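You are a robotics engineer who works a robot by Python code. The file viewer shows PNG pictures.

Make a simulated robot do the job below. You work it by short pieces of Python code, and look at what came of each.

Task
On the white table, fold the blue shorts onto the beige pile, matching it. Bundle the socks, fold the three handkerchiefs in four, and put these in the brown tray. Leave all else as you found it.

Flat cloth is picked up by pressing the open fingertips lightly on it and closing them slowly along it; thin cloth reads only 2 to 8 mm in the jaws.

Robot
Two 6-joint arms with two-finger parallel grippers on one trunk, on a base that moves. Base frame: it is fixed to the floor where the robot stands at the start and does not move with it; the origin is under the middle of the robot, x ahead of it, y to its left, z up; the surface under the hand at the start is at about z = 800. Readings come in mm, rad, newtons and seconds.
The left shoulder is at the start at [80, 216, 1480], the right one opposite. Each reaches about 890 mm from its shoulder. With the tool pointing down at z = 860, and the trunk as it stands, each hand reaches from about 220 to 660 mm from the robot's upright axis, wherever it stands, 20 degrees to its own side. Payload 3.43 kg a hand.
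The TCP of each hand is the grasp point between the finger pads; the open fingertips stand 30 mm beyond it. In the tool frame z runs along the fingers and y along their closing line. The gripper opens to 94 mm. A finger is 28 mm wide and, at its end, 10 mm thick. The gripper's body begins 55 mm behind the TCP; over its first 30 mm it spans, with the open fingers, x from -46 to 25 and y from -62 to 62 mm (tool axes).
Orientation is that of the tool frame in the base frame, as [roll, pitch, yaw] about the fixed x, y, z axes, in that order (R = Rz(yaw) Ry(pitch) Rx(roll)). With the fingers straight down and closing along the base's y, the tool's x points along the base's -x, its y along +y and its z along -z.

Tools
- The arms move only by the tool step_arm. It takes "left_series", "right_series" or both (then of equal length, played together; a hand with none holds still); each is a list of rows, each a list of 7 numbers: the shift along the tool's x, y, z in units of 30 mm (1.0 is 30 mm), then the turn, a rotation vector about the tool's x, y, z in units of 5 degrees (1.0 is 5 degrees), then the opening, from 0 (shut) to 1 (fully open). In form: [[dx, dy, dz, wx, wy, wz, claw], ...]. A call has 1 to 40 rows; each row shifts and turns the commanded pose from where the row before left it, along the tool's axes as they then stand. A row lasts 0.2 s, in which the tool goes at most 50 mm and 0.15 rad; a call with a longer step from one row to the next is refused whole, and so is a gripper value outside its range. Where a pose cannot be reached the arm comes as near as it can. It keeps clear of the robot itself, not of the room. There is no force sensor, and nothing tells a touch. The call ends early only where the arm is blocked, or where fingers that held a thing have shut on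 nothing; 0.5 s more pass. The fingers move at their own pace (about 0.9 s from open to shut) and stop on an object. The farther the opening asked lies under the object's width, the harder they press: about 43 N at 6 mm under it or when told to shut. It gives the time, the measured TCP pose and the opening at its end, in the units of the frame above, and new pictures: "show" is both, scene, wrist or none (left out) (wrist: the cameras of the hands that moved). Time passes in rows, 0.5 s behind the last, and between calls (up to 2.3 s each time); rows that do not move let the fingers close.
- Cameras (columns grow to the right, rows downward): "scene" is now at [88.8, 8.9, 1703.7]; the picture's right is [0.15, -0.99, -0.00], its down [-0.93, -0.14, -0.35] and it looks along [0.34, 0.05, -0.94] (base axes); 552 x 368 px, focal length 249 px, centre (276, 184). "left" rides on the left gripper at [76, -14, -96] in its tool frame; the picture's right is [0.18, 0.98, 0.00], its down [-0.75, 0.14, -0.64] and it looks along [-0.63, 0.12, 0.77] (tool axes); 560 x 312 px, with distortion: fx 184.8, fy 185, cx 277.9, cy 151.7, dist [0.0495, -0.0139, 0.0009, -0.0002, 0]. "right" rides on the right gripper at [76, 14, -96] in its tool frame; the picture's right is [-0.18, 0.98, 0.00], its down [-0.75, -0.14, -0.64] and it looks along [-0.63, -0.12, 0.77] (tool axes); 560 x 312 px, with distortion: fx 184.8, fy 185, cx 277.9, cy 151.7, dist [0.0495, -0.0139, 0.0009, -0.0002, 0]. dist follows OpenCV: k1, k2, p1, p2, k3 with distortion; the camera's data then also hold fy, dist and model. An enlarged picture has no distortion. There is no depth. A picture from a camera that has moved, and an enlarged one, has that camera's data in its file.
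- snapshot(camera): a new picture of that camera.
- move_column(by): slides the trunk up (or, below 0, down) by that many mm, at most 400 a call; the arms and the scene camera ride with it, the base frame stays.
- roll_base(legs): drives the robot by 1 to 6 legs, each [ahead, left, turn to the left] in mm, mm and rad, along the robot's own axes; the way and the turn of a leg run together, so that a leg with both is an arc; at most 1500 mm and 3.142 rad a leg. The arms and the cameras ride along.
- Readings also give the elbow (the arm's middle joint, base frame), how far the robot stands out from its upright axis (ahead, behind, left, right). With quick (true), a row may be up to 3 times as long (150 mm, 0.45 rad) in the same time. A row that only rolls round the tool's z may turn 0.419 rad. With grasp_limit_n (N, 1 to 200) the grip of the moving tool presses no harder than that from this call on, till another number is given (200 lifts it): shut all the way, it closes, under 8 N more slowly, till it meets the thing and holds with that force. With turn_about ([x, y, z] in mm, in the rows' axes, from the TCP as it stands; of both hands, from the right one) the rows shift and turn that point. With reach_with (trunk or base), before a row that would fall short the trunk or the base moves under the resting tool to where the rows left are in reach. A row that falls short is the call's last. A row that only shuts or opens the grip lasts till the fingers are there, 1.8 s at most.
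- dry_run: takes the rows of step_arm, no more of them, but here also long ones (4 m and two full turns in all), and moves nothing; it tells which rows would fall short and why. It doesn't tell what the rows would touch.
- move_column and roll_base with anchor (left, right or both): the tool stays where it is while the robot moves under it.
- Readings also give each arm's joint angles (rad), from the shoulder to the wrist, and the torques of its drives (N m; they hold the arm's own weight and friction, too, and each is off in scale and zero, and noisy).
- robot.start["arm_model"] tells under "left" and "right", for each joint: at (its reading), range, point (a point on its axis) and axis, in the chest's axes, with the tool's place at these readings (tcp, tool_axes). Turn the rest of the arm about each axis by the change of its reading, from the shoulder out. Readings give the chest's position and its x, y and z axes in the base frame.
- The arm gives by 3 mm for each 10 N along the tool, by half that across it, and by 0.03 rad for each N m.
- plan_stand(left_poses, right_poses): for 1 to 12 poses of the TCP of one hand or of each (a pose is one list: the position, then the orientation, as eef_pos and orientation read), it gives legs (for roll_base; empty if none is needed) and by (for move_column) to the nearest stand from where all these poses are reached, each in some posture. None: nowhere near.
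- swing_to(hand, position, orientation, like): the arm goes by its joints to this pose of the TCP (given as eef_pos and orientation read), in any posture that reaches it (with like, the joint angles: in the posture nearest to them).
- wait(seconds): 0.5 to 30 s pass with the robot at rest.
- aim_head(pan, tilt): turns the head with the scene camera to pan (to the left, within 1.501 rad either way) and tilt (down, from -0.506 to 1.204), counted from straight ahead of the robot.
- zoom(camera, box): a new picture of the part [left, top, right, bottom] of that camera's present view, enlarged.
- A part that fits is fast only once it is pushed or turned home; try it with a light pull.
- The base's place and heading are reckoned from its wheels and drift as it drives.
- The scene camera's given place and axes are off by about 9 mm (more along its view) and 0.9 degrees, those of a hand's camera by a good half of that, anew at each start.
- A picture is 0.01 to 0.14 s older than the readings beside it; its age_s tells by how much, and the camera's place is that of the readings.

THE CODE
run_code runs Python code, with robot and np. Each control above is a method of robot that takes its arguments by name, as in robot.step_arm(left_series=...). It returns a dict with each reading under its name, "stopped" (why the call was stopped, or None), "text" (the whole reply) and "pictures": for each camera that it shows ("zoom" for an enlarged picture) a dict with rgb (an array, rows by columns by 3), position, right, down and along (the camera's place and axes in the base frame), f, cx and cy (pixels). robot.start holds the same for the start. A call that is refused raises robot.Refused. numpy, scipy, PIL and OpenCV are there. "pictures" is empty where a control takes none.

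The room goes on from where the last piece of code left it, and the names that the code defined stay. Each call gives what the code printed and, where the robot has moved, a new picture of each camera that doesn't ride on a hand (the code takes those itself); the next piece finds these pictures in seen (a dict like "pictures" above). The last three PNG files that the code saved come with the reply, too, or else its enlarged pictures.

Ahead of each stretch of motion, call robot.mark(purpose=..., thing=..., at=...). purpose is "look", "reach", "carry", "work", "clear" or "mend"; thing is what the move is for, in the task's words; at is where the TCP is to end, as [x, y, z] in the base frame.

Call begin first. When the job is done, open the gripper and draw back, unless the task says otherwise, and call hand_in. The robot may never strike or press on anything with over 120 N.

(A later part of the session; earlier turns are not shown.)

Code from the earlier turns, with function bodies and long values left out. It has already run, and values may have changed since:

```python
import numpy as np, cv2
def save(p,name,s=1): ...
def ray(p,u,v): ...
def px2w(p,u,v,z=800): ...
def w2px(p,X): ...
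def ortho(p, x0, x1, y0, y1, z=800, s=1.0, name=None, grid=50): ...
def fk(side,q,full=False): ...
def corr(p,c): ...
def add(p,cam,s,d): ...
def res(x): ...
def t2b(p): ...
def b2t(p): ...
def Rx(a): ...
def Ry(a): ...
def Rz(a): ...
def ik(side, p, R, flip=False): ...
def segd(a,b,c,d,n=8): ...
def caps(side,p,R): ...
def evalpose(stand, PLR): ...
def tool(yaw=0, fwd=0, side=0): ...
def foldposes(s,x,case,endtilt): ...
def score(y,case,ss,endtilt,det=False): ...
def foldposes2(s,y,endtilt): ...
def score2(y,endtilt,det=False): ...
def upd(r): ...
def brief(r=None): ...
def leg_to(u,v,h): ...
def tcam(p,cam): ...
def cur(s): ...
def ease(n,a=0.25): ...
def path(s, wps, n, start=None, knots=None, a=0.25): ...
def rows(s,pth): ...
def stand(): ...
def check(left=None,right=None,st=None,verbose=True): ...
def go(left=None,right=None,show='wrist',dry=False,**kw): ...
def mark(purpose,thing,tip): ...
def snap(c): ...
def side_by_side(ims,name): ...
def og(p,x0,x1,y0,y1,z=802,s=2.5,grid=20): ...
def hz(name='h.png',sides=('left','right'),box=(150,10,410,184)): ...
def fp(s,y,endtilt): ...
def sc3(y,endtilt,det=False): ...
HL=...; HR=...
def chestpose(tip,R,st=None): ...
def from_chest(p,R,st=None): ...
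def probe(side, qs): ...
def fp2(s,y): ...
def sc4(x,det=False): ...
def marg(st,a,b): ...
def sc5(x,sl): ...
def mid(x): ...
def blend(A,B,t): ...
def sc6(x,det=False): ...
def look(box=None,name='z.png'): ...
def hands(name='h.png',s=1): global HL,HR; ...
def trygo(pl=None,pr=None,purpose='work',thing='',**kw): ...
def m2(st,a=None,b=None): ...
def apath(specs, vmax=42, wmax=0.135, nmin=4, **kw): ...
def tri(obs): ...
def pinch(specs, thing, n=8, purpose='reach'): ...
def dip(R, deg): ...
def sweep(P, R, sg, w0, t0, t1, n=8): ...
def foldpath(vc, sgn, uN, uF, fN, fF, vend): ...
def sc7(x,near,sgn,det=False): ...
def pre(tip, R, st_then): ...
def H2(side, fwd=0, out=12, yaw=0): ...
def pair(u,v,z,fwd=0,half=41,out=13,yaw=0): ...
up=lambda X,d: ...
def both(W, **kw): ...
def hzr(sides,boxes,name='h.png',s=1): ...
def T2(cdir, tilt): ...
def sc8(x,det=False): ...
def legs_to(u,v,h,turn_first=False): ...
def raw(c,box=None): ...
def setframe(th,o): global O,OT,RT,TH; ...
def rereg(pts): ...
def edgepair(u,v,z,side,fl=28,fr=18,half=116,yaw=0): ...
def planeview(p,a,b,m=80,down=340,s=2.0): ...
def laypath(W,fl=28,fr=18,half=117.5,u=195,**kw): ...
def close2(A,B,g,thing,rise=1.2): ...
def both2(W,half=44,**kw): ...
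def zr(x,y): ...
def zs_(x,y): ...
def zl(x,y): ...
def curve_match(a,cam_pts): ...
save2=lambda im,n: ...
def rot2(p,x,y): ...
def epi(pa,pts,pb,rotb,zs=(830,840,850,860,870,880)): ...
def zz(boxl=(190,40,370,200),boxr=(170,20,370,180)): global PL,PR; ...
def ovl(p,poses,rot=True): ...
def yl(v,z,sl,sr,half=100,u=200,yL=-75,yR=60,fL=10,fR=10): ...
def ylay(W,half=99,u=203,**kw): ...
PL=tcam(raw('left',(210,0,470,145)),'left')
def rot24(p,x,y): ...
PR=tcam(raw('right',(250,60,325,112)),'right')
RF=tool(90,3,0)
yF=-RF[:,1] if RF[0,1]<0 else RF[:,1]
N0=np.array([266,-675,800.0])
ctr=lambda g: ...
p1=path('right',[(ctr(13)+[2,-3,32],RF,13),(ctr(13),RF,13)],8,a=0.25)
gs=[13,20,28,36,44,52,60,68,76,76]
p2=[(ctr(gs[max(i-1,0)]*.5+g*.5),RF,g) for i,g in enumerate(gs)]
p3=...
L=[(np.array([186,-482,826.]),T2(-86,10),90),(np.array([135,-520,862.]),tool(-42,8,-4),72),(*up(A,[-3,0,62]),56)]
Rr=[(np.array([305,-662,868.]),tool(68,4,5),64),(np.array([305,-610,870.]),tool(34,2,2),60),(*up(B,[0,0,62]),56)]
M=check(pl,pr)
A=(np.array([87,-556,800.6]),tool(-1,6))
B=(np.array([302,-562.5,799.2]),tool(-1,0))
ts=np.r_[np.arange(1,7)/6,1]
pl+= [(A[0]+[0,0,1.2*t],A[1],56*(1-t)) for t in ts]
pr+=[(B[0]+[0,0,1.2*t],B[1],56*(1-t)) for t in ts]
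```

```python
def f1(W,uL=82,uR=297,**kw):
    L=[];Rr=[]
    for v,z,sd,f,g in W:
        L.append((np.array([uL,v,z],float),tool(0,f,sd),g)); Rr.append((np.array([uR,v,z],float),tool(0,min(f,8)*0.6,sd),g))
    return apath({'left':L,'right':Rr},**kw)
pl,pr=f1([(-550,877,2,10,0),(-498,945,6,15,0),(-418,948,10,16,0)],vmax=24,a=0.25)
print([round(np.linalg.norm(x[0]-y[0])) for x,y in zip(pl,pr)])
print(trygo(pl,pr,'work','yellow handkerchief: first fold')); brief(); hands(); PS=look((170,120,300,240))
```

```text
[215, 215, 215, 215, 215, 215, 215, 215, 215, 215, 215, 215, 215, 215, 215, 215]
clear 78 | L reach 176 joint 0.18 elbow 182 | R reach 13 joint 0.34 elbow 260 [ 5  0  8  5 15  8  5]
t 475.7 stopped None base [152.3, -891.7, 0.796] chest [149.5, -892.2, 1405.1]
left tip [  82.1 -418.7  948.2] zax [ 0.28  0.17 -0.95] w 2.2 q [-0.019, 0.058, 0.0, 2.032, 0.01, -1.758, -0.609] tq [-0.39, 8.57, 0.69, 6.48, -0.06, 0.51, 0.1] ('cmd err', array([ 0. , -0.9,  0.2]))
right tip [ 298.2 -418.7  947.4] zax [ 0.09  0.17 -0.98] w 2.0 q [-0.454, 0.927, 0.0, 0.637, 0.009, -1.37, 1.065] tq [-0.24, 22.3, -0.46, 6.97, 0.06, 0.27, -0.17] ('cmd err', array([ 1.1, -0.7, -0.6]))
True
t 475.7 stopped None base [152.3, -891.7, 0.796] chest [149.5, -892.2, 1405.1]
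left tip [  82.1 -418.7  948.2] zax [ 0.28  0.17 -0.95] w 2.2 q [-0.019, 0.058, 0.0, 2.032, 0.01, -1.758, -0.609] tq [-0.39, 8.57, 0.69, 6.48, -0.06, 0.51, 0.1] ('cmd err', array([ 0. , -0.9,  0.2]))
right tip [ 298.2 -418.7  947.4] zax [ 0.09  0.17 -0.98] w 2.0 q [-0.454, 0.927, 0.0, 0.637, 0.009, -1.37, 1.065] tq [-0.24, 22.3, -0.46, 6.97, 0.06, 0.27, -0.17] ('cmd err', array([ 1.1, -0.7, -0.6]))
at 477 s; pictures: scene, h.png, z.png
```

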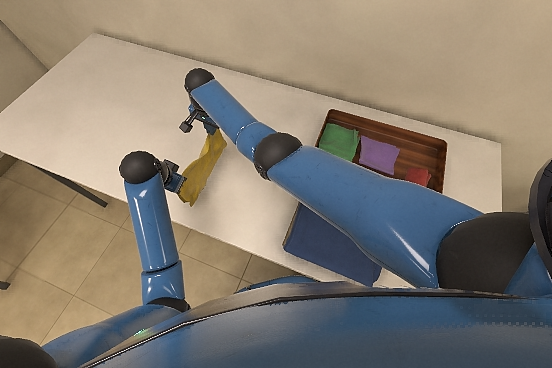

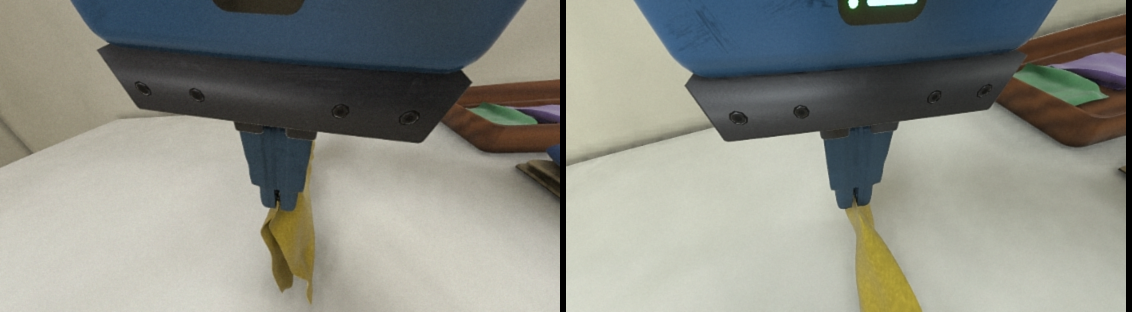

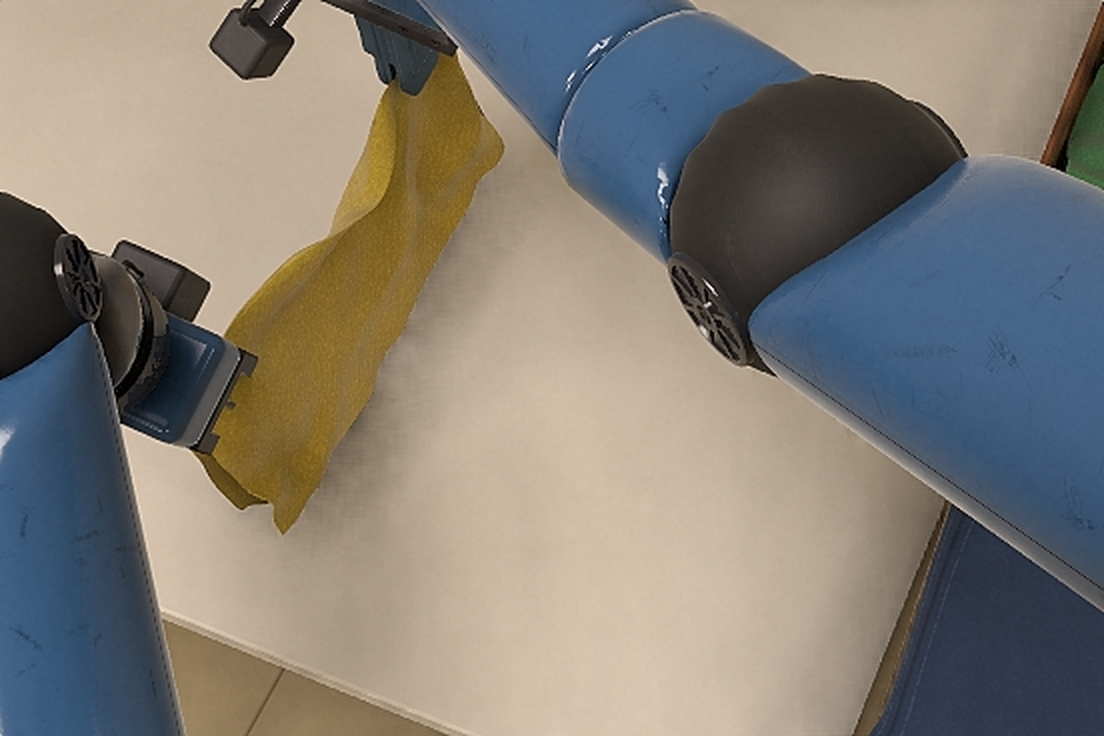

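```python
pl,pr=f1([(-434,914,15,12,0),(-482,881,24,9,0),(-533,838,33,5,0),(-564,812,38,4,0)],uL=80,uR=299,vmax=18,a=0.2)
print(trygo(pl,pr,'work','yellow handkerchief: first fold')); brief(); hands(); PS=look((190,135,300,240)); save2(og(PS,20,400,-700,-380,z=802,s=2),'c.png')
```

```text
clear 62 | L reach 150 joint 0.20 elbow 181 | R reach 15 joint 0.52 elbow 203 [15 15 15  9  0  0 15]
t 480.2 stopped None base [152.3, -891.8, 0.796] chest [149.7, -892.5, 1405.1]
left tip [  81.  -564.8  812.2] zax [ 0.07  0.61 -0.79] w 2.2 q [-0.766, -0.026, 0.0, 1.573, -0.665, -1.578, 0.138] tq [0.14, 6.85, 0.88, 6.16, -0.72, 0.0, 0.01] ('cmd err', array([ 0.8, -0.8,  0.2]))
right tip [ 300.6 -564.6  811.7] zax [ 0.05  0.61 -0.79] w 2.0 q [-0.147, 0.25, 0.0, 1.23, 0.51, -1.018, 0.6] tq [-0.43, 13.12, -0.39, 7.0, 0.4, 0.44, -0.12] ('cmd err', array([ 1.4, -0.5, -0.2]))
True
t 480.2 stopped None base [152.3, -891.8, 0.796] chest [149.7, -892.5, 1405.1]
left tip [  81.  -564.8  812.2] zax [ 0.07  0.61 -0.79] w 2.2 q [-0.766, -0.026, 0.0, 1.573, -0.665, -1.578, 0.138] tq [0.14, 6.85, 0.88, 6.16, -0.72, 0.0, 0.01] ('cmd err', array([ 0.8, -0.8,  0.2]))
right tip [ 300.6 -564.6  811.7] zax [ 0.05  0.61 -0.79] w 2.0 q [-0.147, 0.25, 0.0, 1.23, 0.51, -1.018, 0.6] tq [-0.43, 13.12, -0.39, 7.0, 0.4, 0.44, -0.12] ('cmd err', array([ 1.4, -0.5, -0.2]))
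at 480 s; pictures: scene, h.png, z.png, c.png
```

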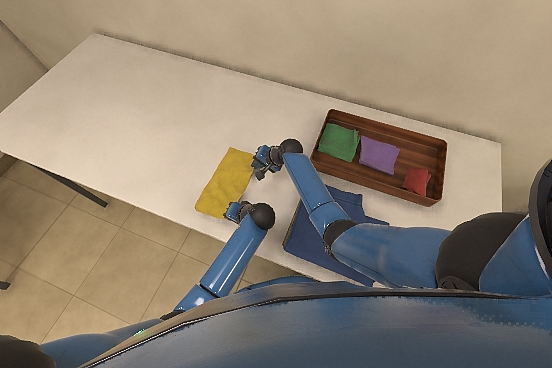

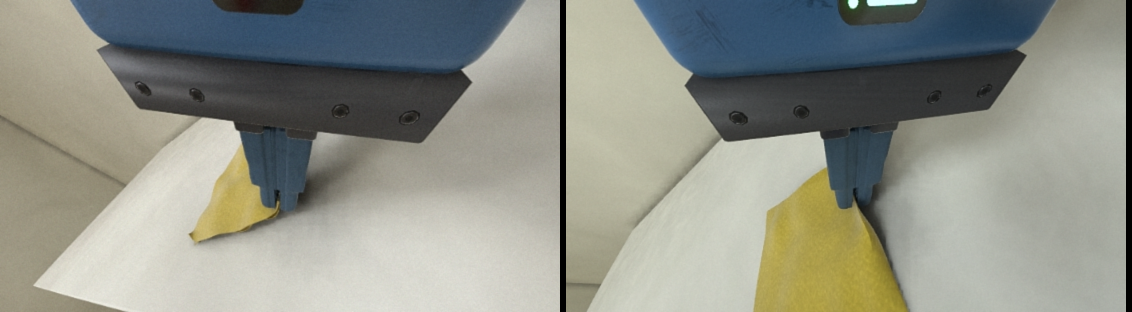

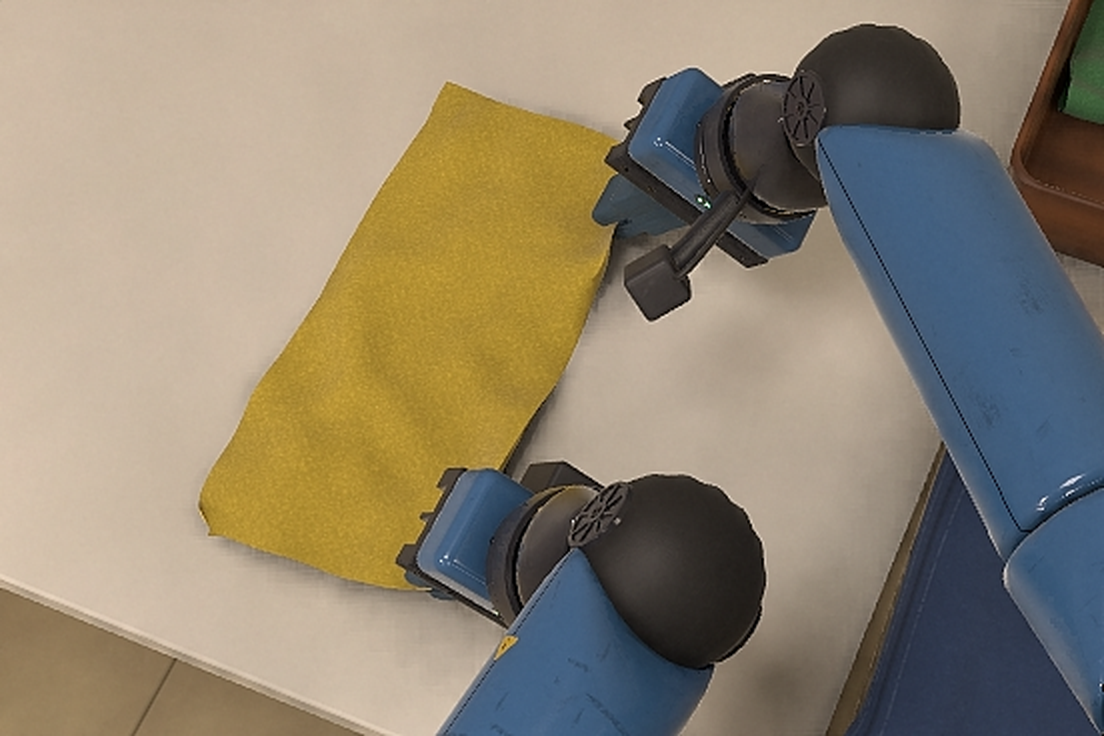

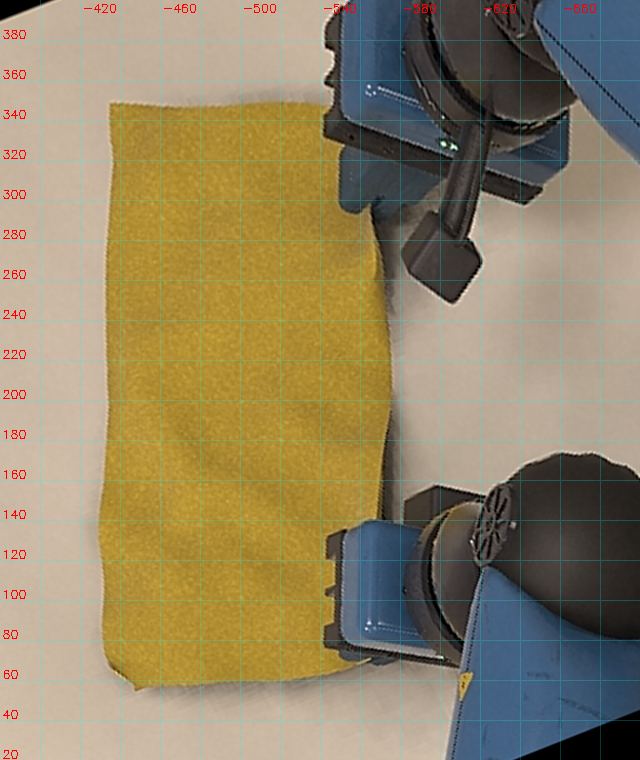

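```python
A,B=pair(201,-505,803,half=43)
def w1(u,v,z,sd,f,g,right=False): return (np.array([u,v,z],float),tool(0,f*(0.6 if right else 1),sd),g)
L=[w1(80,-568,819,37,4,20),w1(80,-591,848,28,6,30),w1(82,-578,886,14,8,46),(np.array([112,-480,888.]),tool(-42,5,-3),54),(*up(A,[-5,16,50]),56)]
Rr=[w1(299,-568,819,37,4,20,1),w1(299,-591,848,28,6,30,1),w1(299,-590,884,18,6,46,1),(np.array([278,-584,882.]),tool(38,0,14),54),(*up(B,[3,-16,50]),56)]
pl,pr=apath({'left':L,'right':Rr},knots=[0,.16,.28,.42,.7,1],nmin=24,vmax=30,a=0.08)
M=check(pl,pr)
if M[:,[2,5]].min()>0.0 and M[:,0].min()>8:
    print(trygo(pl,pr,'reach','yellow handkerchief: middle of the strip')); brief()
    hands(); PS=look((190,135,300,240)); side_by_side([og(PS,20,400,-640,-380,z=804,s=2),og(HL,20,400,-640,-380,z=804,s=2),og(HR,20,400,-640,-380,z=804,s=2)],'c.png')
```

```text
clear 61 | L reach 55 joint 0.16 elbow 181 | R reach 85 joint 0.41 elbow 201 [ 3 24 17  8  0 17  6]
clear 61 | L reach 55 joint 0.16 elbow 181 | R reach 85 joint 0.41 elbow 201 [ 3 24 17  8  0 17  6]
t 485.6 stopped None base [152.3, -891.7, 0.796] chest [149.4, -892.4, 1405.1]
left tip [ 196.6 -446.8  853.8] zax [ 0.   -0.22 -0.97] w 54.2 q [-0.103, 0.552, 0.0, 1.033, 0.199, -1.691, -2.063] tq [0.58, 16.31, 1.15, 6.46, 0.15, -0.17, 0.11] ('cmd err', array([ 0.5, -0.8,  0.8]))
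right tip [ 205.  -565.1  852.8] zax [ 0.    0.23 -0.97] w 54.1 q [-0.422, 0.283, 0.0, 1.45, 0.115, -1.538, -0.538] tq [0.46, 13.71, -0.29, 6.59, 0.23, 0.32, -0.2] ('cmd err', array([ 1. , -1.1, -0.2]))
True
t 485.6 stopped None base [152.3, -891.7, 0.796] chest [149.4, -892.4, 1405.1]
left tip [ 196.6 -446.8  853.8] zax [ 0.   -0.22 -0.97] w 54.2 q [-0.103, 0.552, 0.0, 1.033, 0.199, -1.691, -2.063] tq [0.58, 16.31, 1.15, 6.46, 0.15, -0.17, 0.11] ('cmd err', array([ 0.5, -0.8,  0.8]))
right tip [ 205.  -565.1  852.8] zax [ 0.    0.23 -0.97] w 54.1 q [-0.422, 0.283, 0.0, 1.45, 0.115, -1.538, -0.538] tq [0.46, 13.71, -0.29, 6.59, 0.23, 0.32, -0.2] ('cmd err', array([ 1. , -1.1, -0.2]))
at 486 s; pictures: scene, h.png, z.png, c.png
```

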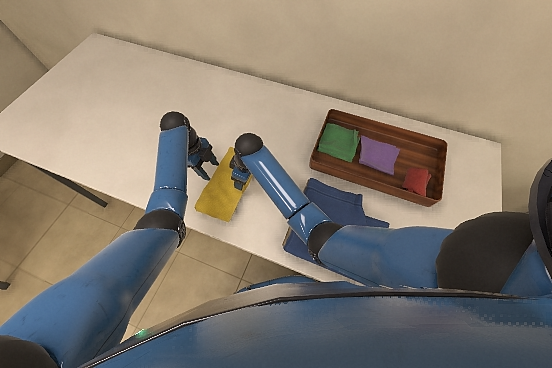

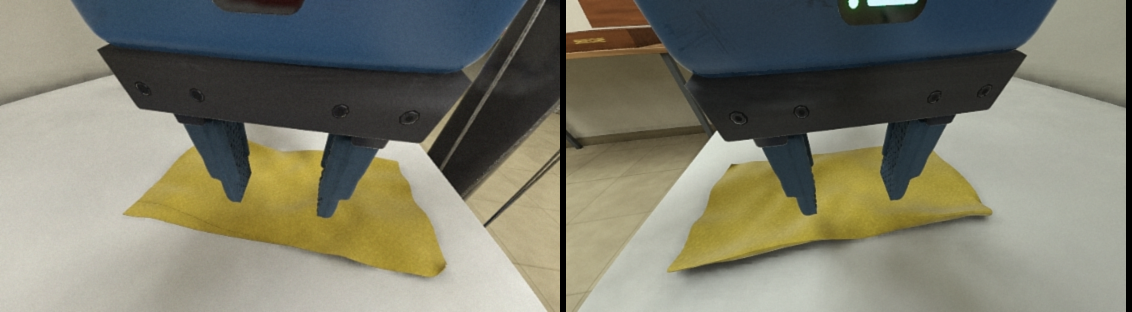

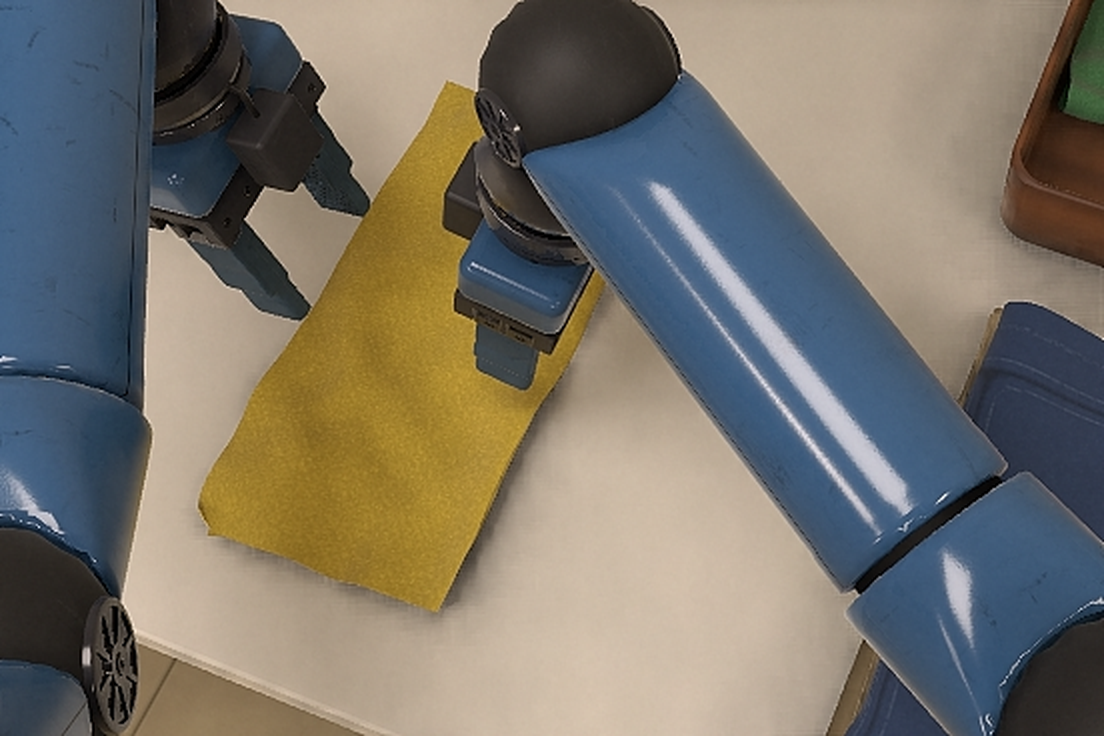

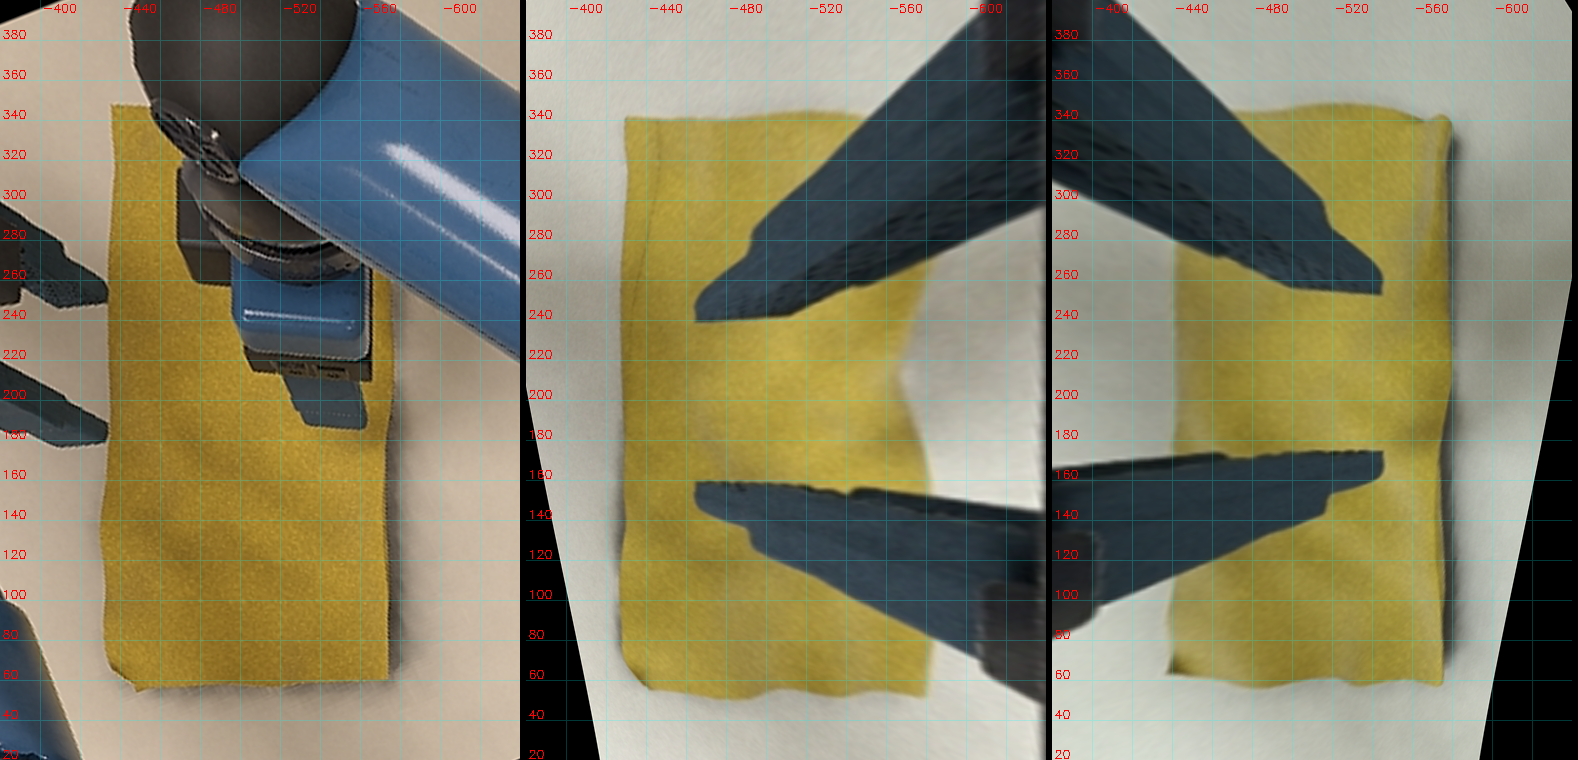

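```python
A,B=pair(199,-504,803,half=44)
pl,pr=apath({'left':[(*up(A,[0,2,9]),56),(*A,56)],'right':[(*up(B,[0,-2,9]),56),(*B,56)]},vmax=18,nmin=6,knots=[0,.72,1])
ts=np.arange(1,5)/4
pl+= [(A[0]+[0,0,1.2*t],A[1],56*(1-t)) for t in ts]; pr+=[(B[0]+[0,0,1.2*t],B[1],56*(1-t)) for t in ts]
print(trygo(pl,pr,'reach','yellow handkerchief: pinch the strip')); brief(); hands()
```

```text
clear 32 | L reach 31 joint 0.34 elbow 257 | R reach 85 joint 0.49 elbow 208 [6 5 0 0 5 0 0]
t 490.5 stopped None base [152.3, -891.7, 0.796] chest [149.1, -893.1, 1405.1]
left tip [ 199.5 -461.3  805.6] zax [-0.   -0.22 -0.98] w 8.7 q [-0.131, 0.576, 0.0, 0.834, 0.197, -1.518, -2.063] tq [0.39, 15.5, 0.93, 5.01, 0.13, 0.18, -0.01] ('cmd err', array([ 0.6, -1.4,  1.5]))
right tip [ 200.4 -548.9  805.2] zax [ 0.    0.23 -0.97] w 8.3 q [-0.449, 0.325, 0.0, 1.237, 0.113, -1.367, -0.531] tq [-0.58, 12.49, -0.28, 5.35, 0.17, 0.1, -0.17] ('cmd err', array([ 1.4, -0.9,  1. ]))
True
t 490.5 stopped None base [152.3, -891.7, 0.796] chest [149.1, -893.1, 1405.1]
left tip [ 199.5 -461.3  805.6] zax [-0.   -0.22 -0.98] w 8.7 q [-0.131, 0.576, 0.0, 0.834, 0.197, -1.518, -2.063] tq [0.39, 15.5, 0.93, 5.01, 0.13, 0.18, -0.01] ('cmd err', array([ 0.6, -1.4,  1.5]))
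right tip [ 200.4 -548.9  805.2] zax [ 0.    0.23 -0.97] w 8.3 q [-0.449, 0.325, 0.0, 1.237, 0.113, -1.367, -0.531] tq [-0.58, 12.49, -0.28, 5.35, 0.17, 0.1, -0.17] ('cmd err', array([ 1.4, -0.9,  1. ]))
at 491 s; pictures: scene, h.png
```

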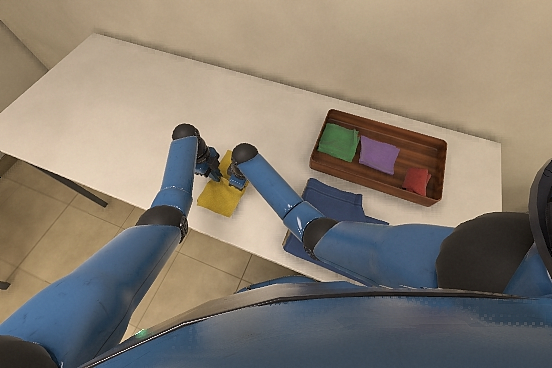

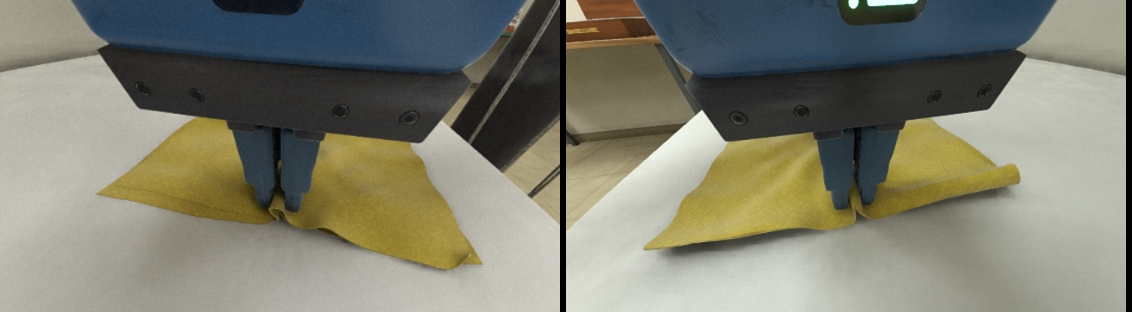

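```python
zs=[805.5,807,808.5,810,813,821,836,856,878,902,925,943,953]
PP_=[pair(199,-504,z,fwd=max(0,(z-830)/123*12),half=44) for z in zs]
pl=[(*p[0],0) for p in PP_]; pr=[(*p[1],0) for p in PP_]
print(trygo(pl,pr,'work','yellow handkerchief: second fold')); brief(); hands(); PS=look((170,120,300,240))
```

```text
clear 32 | L reach 32 joint 0.13 elbow 232 | R reach 86 joint 0.28 elbow 210 [ 0  0 12 12  0 12  9]
t 493.6 stopped None base [152.3, -891.8, 0.796] chest [149.6, -892.3, 1405.0]
left tip [ 199.  -460.2  953.6] zax [ 0.2  -0.22 -0.95] w 2.4 q [-0.086, 0.436, 0.0, 1.522, 0.311, -1.881, -2.009] tq [0.13, 15.66, 0.92, 5.9, 0.29, 0.16, 0.01] ('cmd err', array([ 0.2, -0.2,  0.6]))
right tip [ 200.  -549.5  953.4] zax [ 0.2   0.22 -0.95] w 8.0 q [-0.541, 0.305, 0.0, 1.723, -0.091, -1.735, -0.475] tq [0.01, 14.2, -0.48, 6.19, 0.0, 0.42, -0.18] ('cmd err', array([ 1.1, -1.5,  0.4]))
True
t 493.6 stopped None base [152.3, -891.8, 0.796] chest [149.6, -892.3, 1405.0]
left tip [ 199.  -460.2  953.6] zax [ 0.2  -0.22 -0.95] w 2.4 q [-0.086, 0.436, 0.0, 1.522, 0.311, -1.881, -2.009] tq [0.13, 15.66, 0.92, 5.9, 0.29, 0.16, 0.01] ('cmd err', array([ 0.2, -0.2,  0.6]))
right tip [ 200.  -549.5  953.4] zax [ 0.2   0.22 -0.95] w 8.0 q [-0.541, 0.305, 0.0, 1.723, -0.091, -1.735, -0.475] tq [0.01, 14.2, -0.48, 6.19, 0.0, 0.42, -0.18] ('cmd err', array([ 1.1, -1.5,  0.4]))
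at 494 s; pictures: scene, h.png, z.png
```

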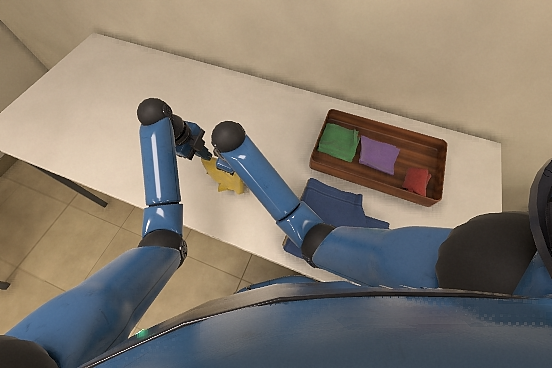

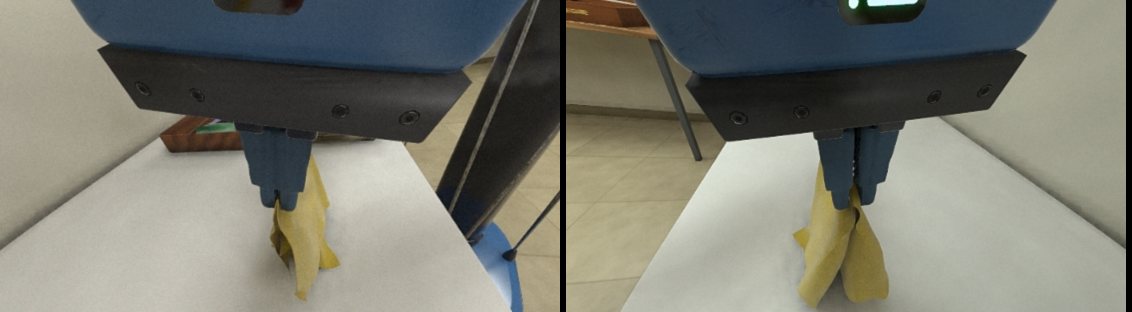

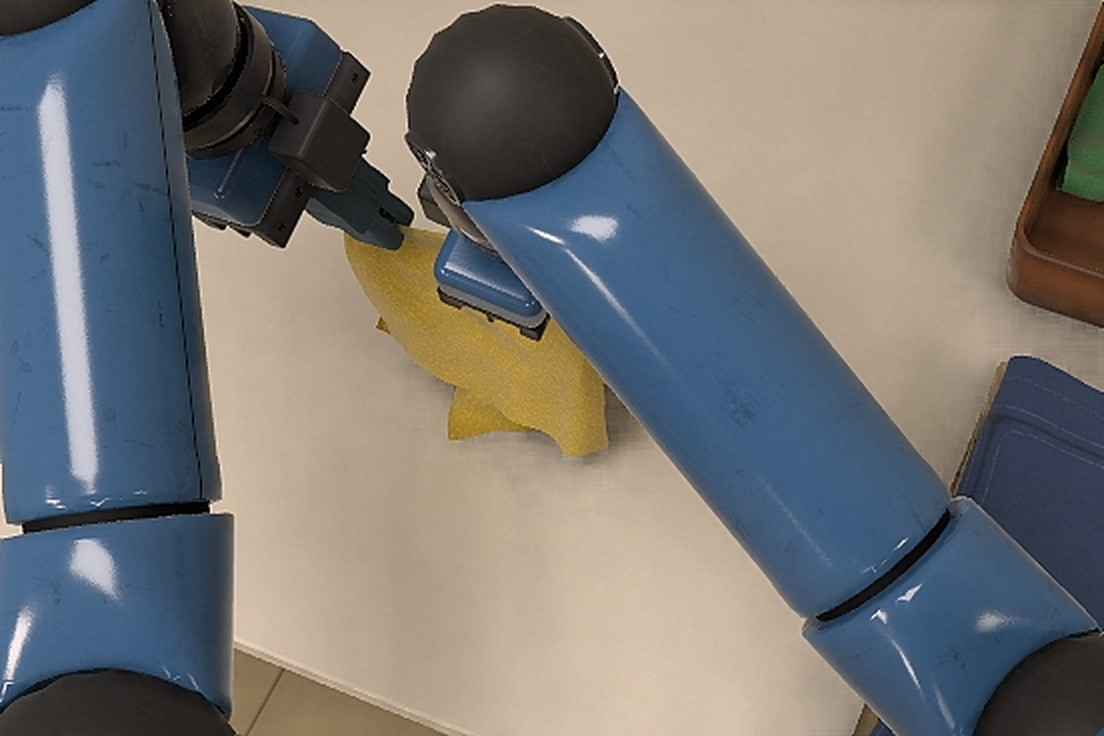

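```python
zz((200,0,340,130),(200,0,360,130)); PS=look((195,150,255,200))
```

```text
at 494 s; pictures: a.png, b.png, z.png
```

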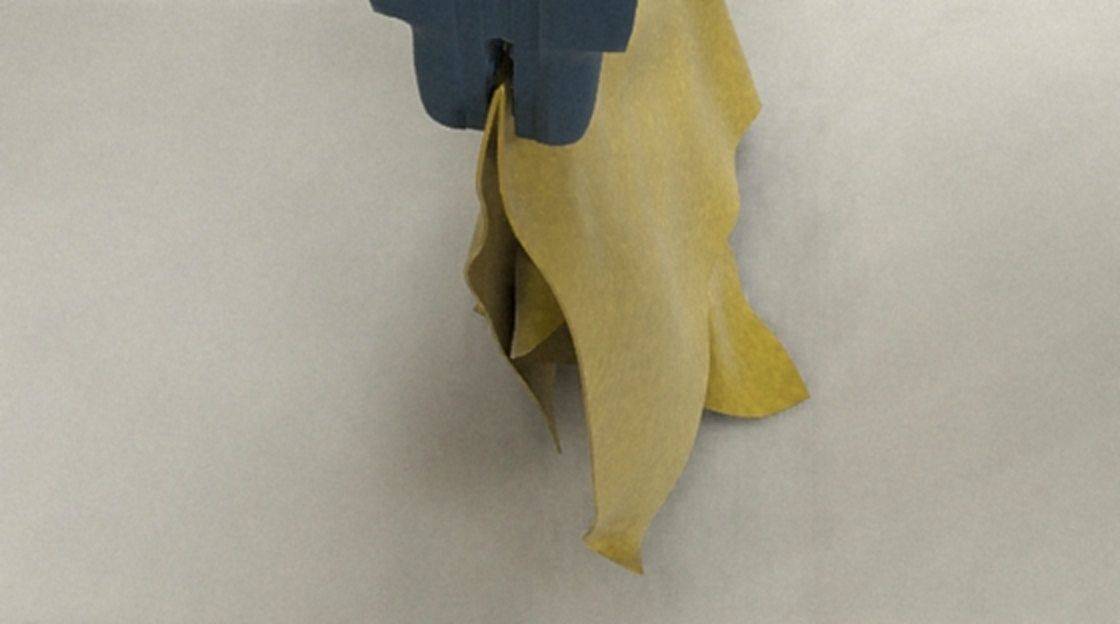

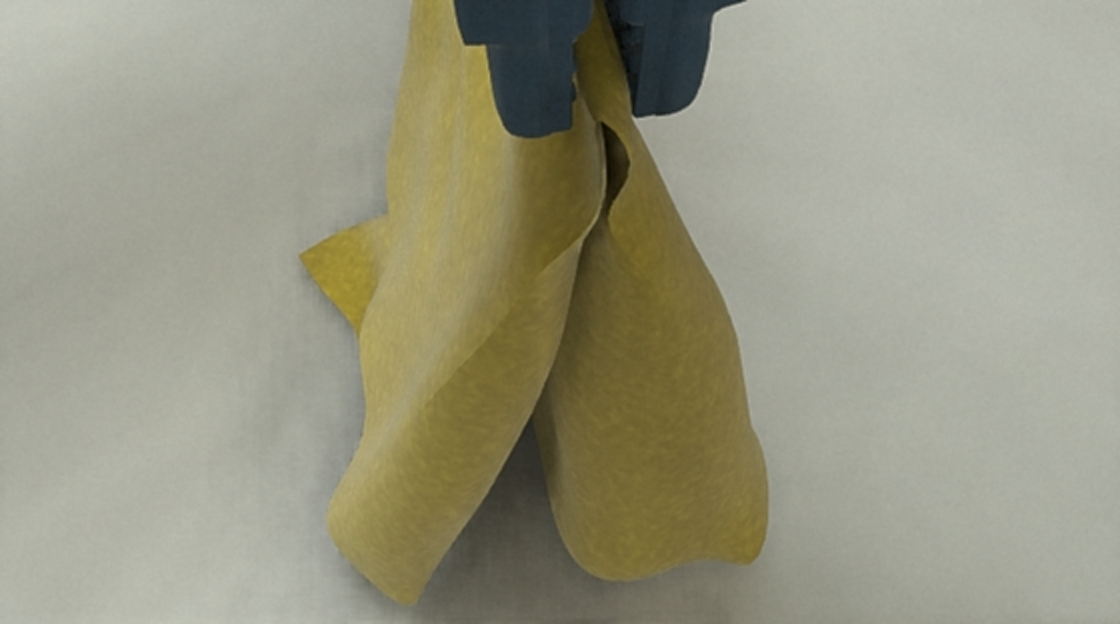

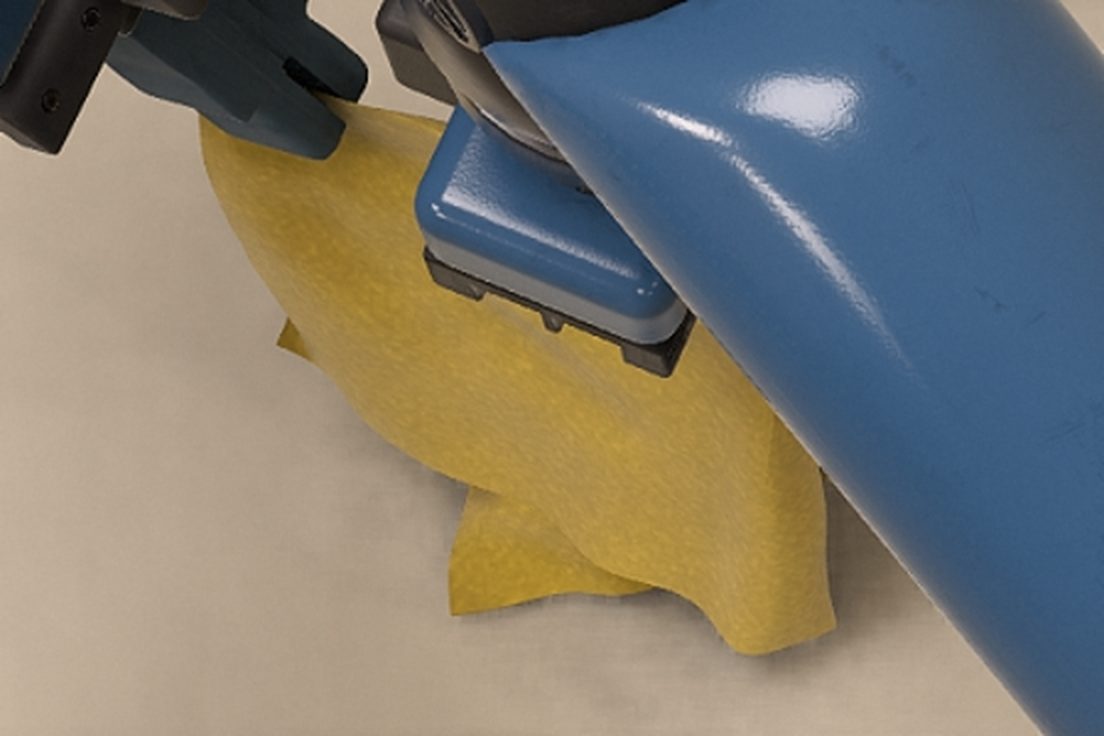

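```python
print(PL['position'],PR['position'])
for z in (940,930,920,910,900,890,880,870):
    X=px2w(PL,*rot2(PL,512,358),z); print(z,X.round(),round(np.linalg.norm(X-[200,-575,965])))
print('inner near corner',tri([(PL,*rot2(PL,809,398)),(PR,*rot2(PR,300,256)),(PS,452/2,614/2)]).round())
print('left small tip',tri([(PL,*rot2(PL,473,310)),(PS,277/2,345/2)]).round(),tri([(PL,*rot2(PL,560,452)),(PS,277/2,345/2)]).round())
print('outer near closed end',tri([(PL,*rot2(PL,761,108)),(PR,*rot2(PR,330,520)),(PS,835/2,628/2)]).round())
st=stand()
for p,o_ in [((199,-475,917),30),((199,-475,917),41),((199,-487,900),35),((199,-487,900),41)]:
    print(p,o_,m2(st,(np.array(p,float),H2('left',8,o_)),cur('right')))
```

```text
[ 160.71755076 -360.52452674 1053.909732  ] [ 163.24316552 -650.78047213 1053.6169305 ]
940 [ 192. -415.  940.] 162
930 [ 195. -420.  930.] 159
920 [ 197. -425.  920.] 157
910 [ 200. -430.  910.] 155
900 [ 203. -434.  900.] 155
890 [ 206. -439.  890.] 155
880 [ 208. -444.  880.] 156
870 [ 211. -449.  870.] 158
inner near corner [ 153. -483.  795.]
left small tip [ 194. -446.  883.] [ 192. -435.  855.]
outer near closed end [ 168. -570.  815.]
(199, -475, 917) 30 cl 49 l reach 76 joint 0.14 elb 253 q[-0.02  0.54  1.17  0.53 -1.86 -2.08] | r reach 183 joint 0.28 elb 211 q[-0.54  0.31  1.72 -0.09 -1.73 -0.47]
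(199, -475, 917) 41 cl 66 l reach 42 joint 0.14 elb 274 q[ 0.03  0.63  0.93  0.67 -1.87 -2.16] | r reach 183 joint 0.28 elb 211 q[-0.54  0.31  1.72 -0.09 -1.73 -0.47]
(199, -487, 900) 35 cl 52 l reach 58 joint 0.18 elb 256 q[-0.01  0.55  1.05  0.59 -1.83 -2.12] | r reach 183 joint 0.28 elb 211 q[-0.54  0.31  1.72 -0.09 -1.73 -0.47]
(199, -487, 900) 41 cl 62 l reach 40 joint 0.18 elb 270 q[ 0.01  0.61  0.9   0.66 -1.83 -2.17] | r reach 183 joint 0.28 elb 211 q[-0.54  0.31  1.72 -0.09 -1.73 -0.47]
at 494 s; pictures: none, as the robot has not moved
```

```python
pl,pr=apath({'left':[(np.array([199,-464,932.]),H2('left',10,24),0),(np.array([199,-471,913.]),H2('left',7,34),0)]},vmax=12,nmin=6)
print(trygo(pl,None,'mend','yellow handkerchief: nest the layers')); brief(); zz((200,0,340,130),(200,0,360,130)); PS=look((195,150,255,200))
```

```text
clear 35 | L reach 58 joint 0.13 elbow 234 | R reach 183 joint 0.28 elbow 211 [0 5 1 0 0 0 0]
t 496.1 stopped None base [152.3, -891.7, 0.796] chest [149.6, -892.4, 1405.0]
left tip [ 199.6 -472.1  913.6] zax [ 0.1  -0.56 -0.82] w 2.4 q [0.0, 0.583, 0.0, 1.056, 0.571, -1.864, -2.105] tq [0.48, 17.51, 0.84, 5.52, 0.43, 0.01, -0.03] ('cmd err', array([ 0.5, -1.1,  0.6]))
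right tip [ 200.1 -549.3  952.7] zax [ 0.2   0.22 -0.95] w 8.0 q [-0.539, 0.305, 0.0, 1.721, -0.091, -1.733, -0.475] tq [0.15, 13.96, -0.26, 7.16, -0.17, 0.17, -0.17] ('cmd err', array([ 1.1, -1.3, -0.3]))
True
t 496.1 stopped None base [152.3, -891.7, 0.796] chest [149.6, -892.4, 1405.0]
left tip [ 199.6 -472.1  913.6] zax [ 0.1  -0.56 -0.82] w 2.4 q [0.0, 0.583, 0.0, 1.056, 0.571, -1.864, -2.105] tq [0.48, 17.51, 0.84, 5.52, 0.43, 0.01, -0.03] ('cmd err', array([ 0.5, -1.1,  0.6]))
right tip [ 200.1 -549.3  952.7] zax [ 0.2   0.22 -0.95] w 8.0 q [-0.539, 0.305, 0.0, 1.721, -0.091, -1.733, -0.475] tq [0.15, 13.96, -0.26, 7.16, -0.17, 0.17, -0.17] ('cmd err', array([ 1.1, -1.3, -0.3]))
at 496 s; pictures: scene, a.png, b.png, z.png
```

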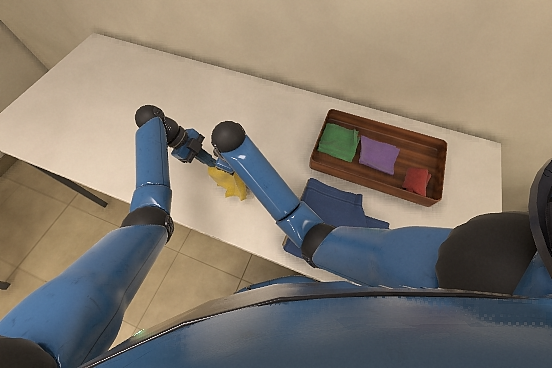

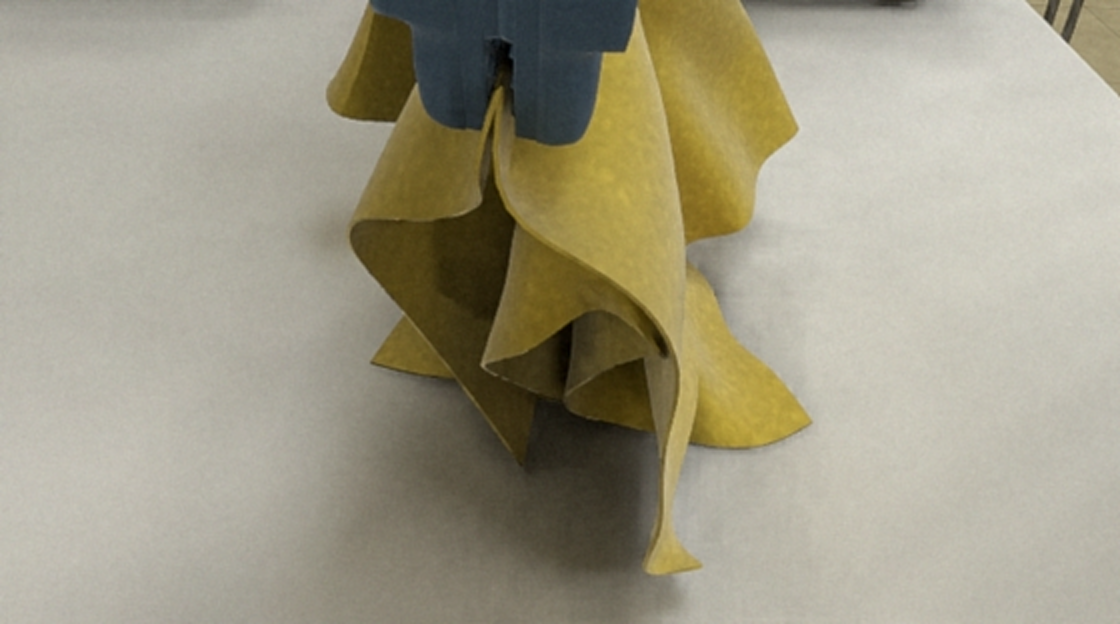

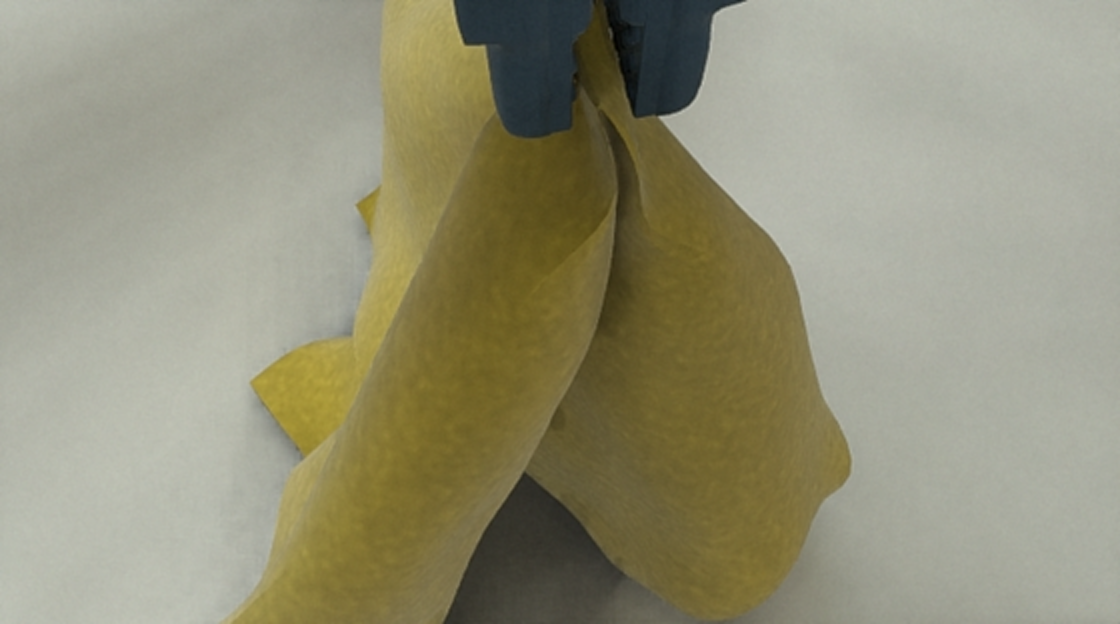

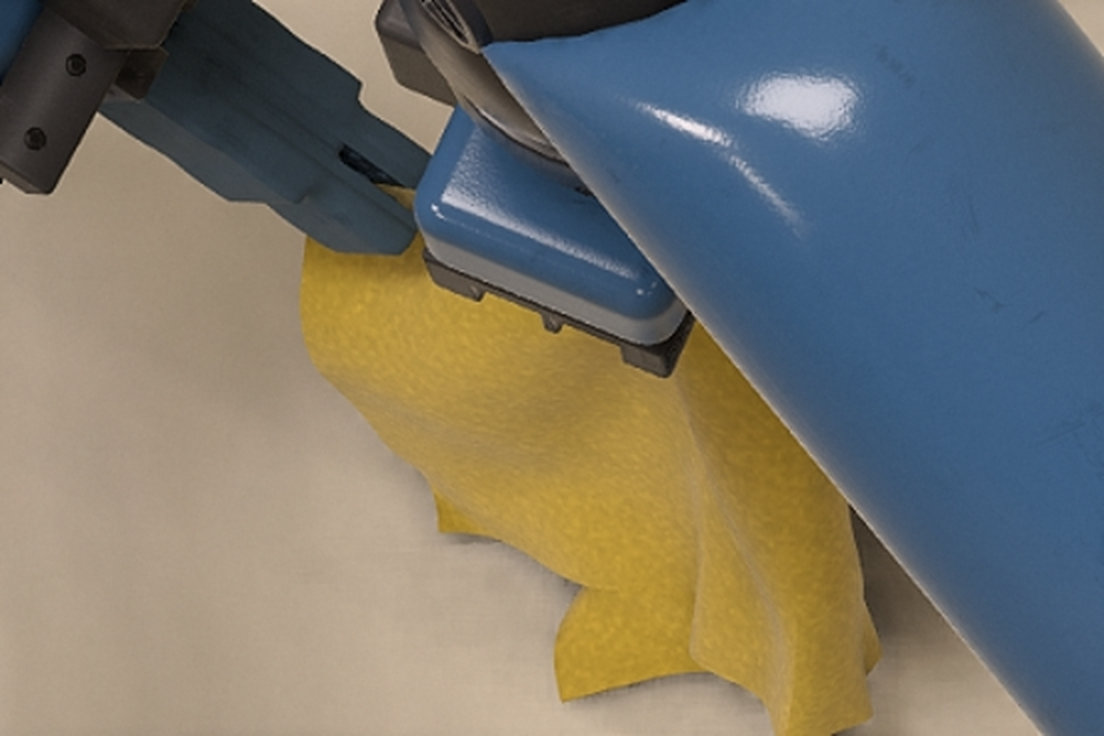

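```python
RLr=H2('left',6,34)
pl=[(np.array([199,-471,913.])+np.array([0,-2,-6.])*t,RLr,g) for t,g in [(0,14),(0.15,28),(0.4,40),(0.7,50),(1,50)]]
print(trygo(pl,None,'mend','yellow handkerchief: nest the layers')); brief(); zz((200,0,340,130),(200,0,360,130)); PS=look((195,150,255,200))
```

```text
clear 61 | L reach 54 joint 0.14 elbow 265 | R reach 183 joint 0.28 elbow 211 [0 4 0 4 0 0 0]
t 497.9 stopped None base [152.3, -891.8, 0.796] chest [149.6, -892.3, 1405.0]
left tip [ 198.8 -473.1  907.5] zax [ 0.09 -0.56 -0.83] w 50.2 q [-0.005, 0.59, 0.0, 1.026, 0.559, -1.855, -2.107] tq [0.17, 17.28, 1.33, 5.12, 0.51, -0.15, -0.01] ('cmd err', array([-0.2, -0.2,  0.6]))
right tip [ 200.  -549.5  953. ] zax [ 0.2   0.22 -0.95] w 8.0 q [-0.539, 0.305, 0.0, 1.723, -0.091, -1.735, -0.475] tq [-0.21, 14.2, -0.27, 6.91, -0.08, 0.34, -0.2] ('cmd err', array([ 1.1, -1.5,  0. ]))
True
t 497.9 stopped None base [152.3, -891.8, 0.796] chest [149.6, -892.3, 1405.0]
left tip [ 198.8 -473.1  907.5] zax [ 0.09 -0.56 -0.83] w 50.2 q [-0.005, 0.59, 0.0, 1.026, 0.559, -1.855, -2.107] tq [0.17, 17.28, 1.33, 5.12, 0.51, -0.15, -0.01] ('cmd err', array([-0.2, -0.2,  0.6]))
right tip [ 200.  -549.5  953. ] zax [ 0.2   0.22 -0.95] w 8.0 q [-0.539, 0.305, 0.0, 1.723, -0.091, -1.735, -0.475] tq [-0.21, 14.2, -0.27, 6.91, -0.08, 0.34, -0.2] ('cmd err', array([ 1.1, -1.5,  0. ]))
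at 498 s; pictures: scene, a.png, b.png, z.png
```

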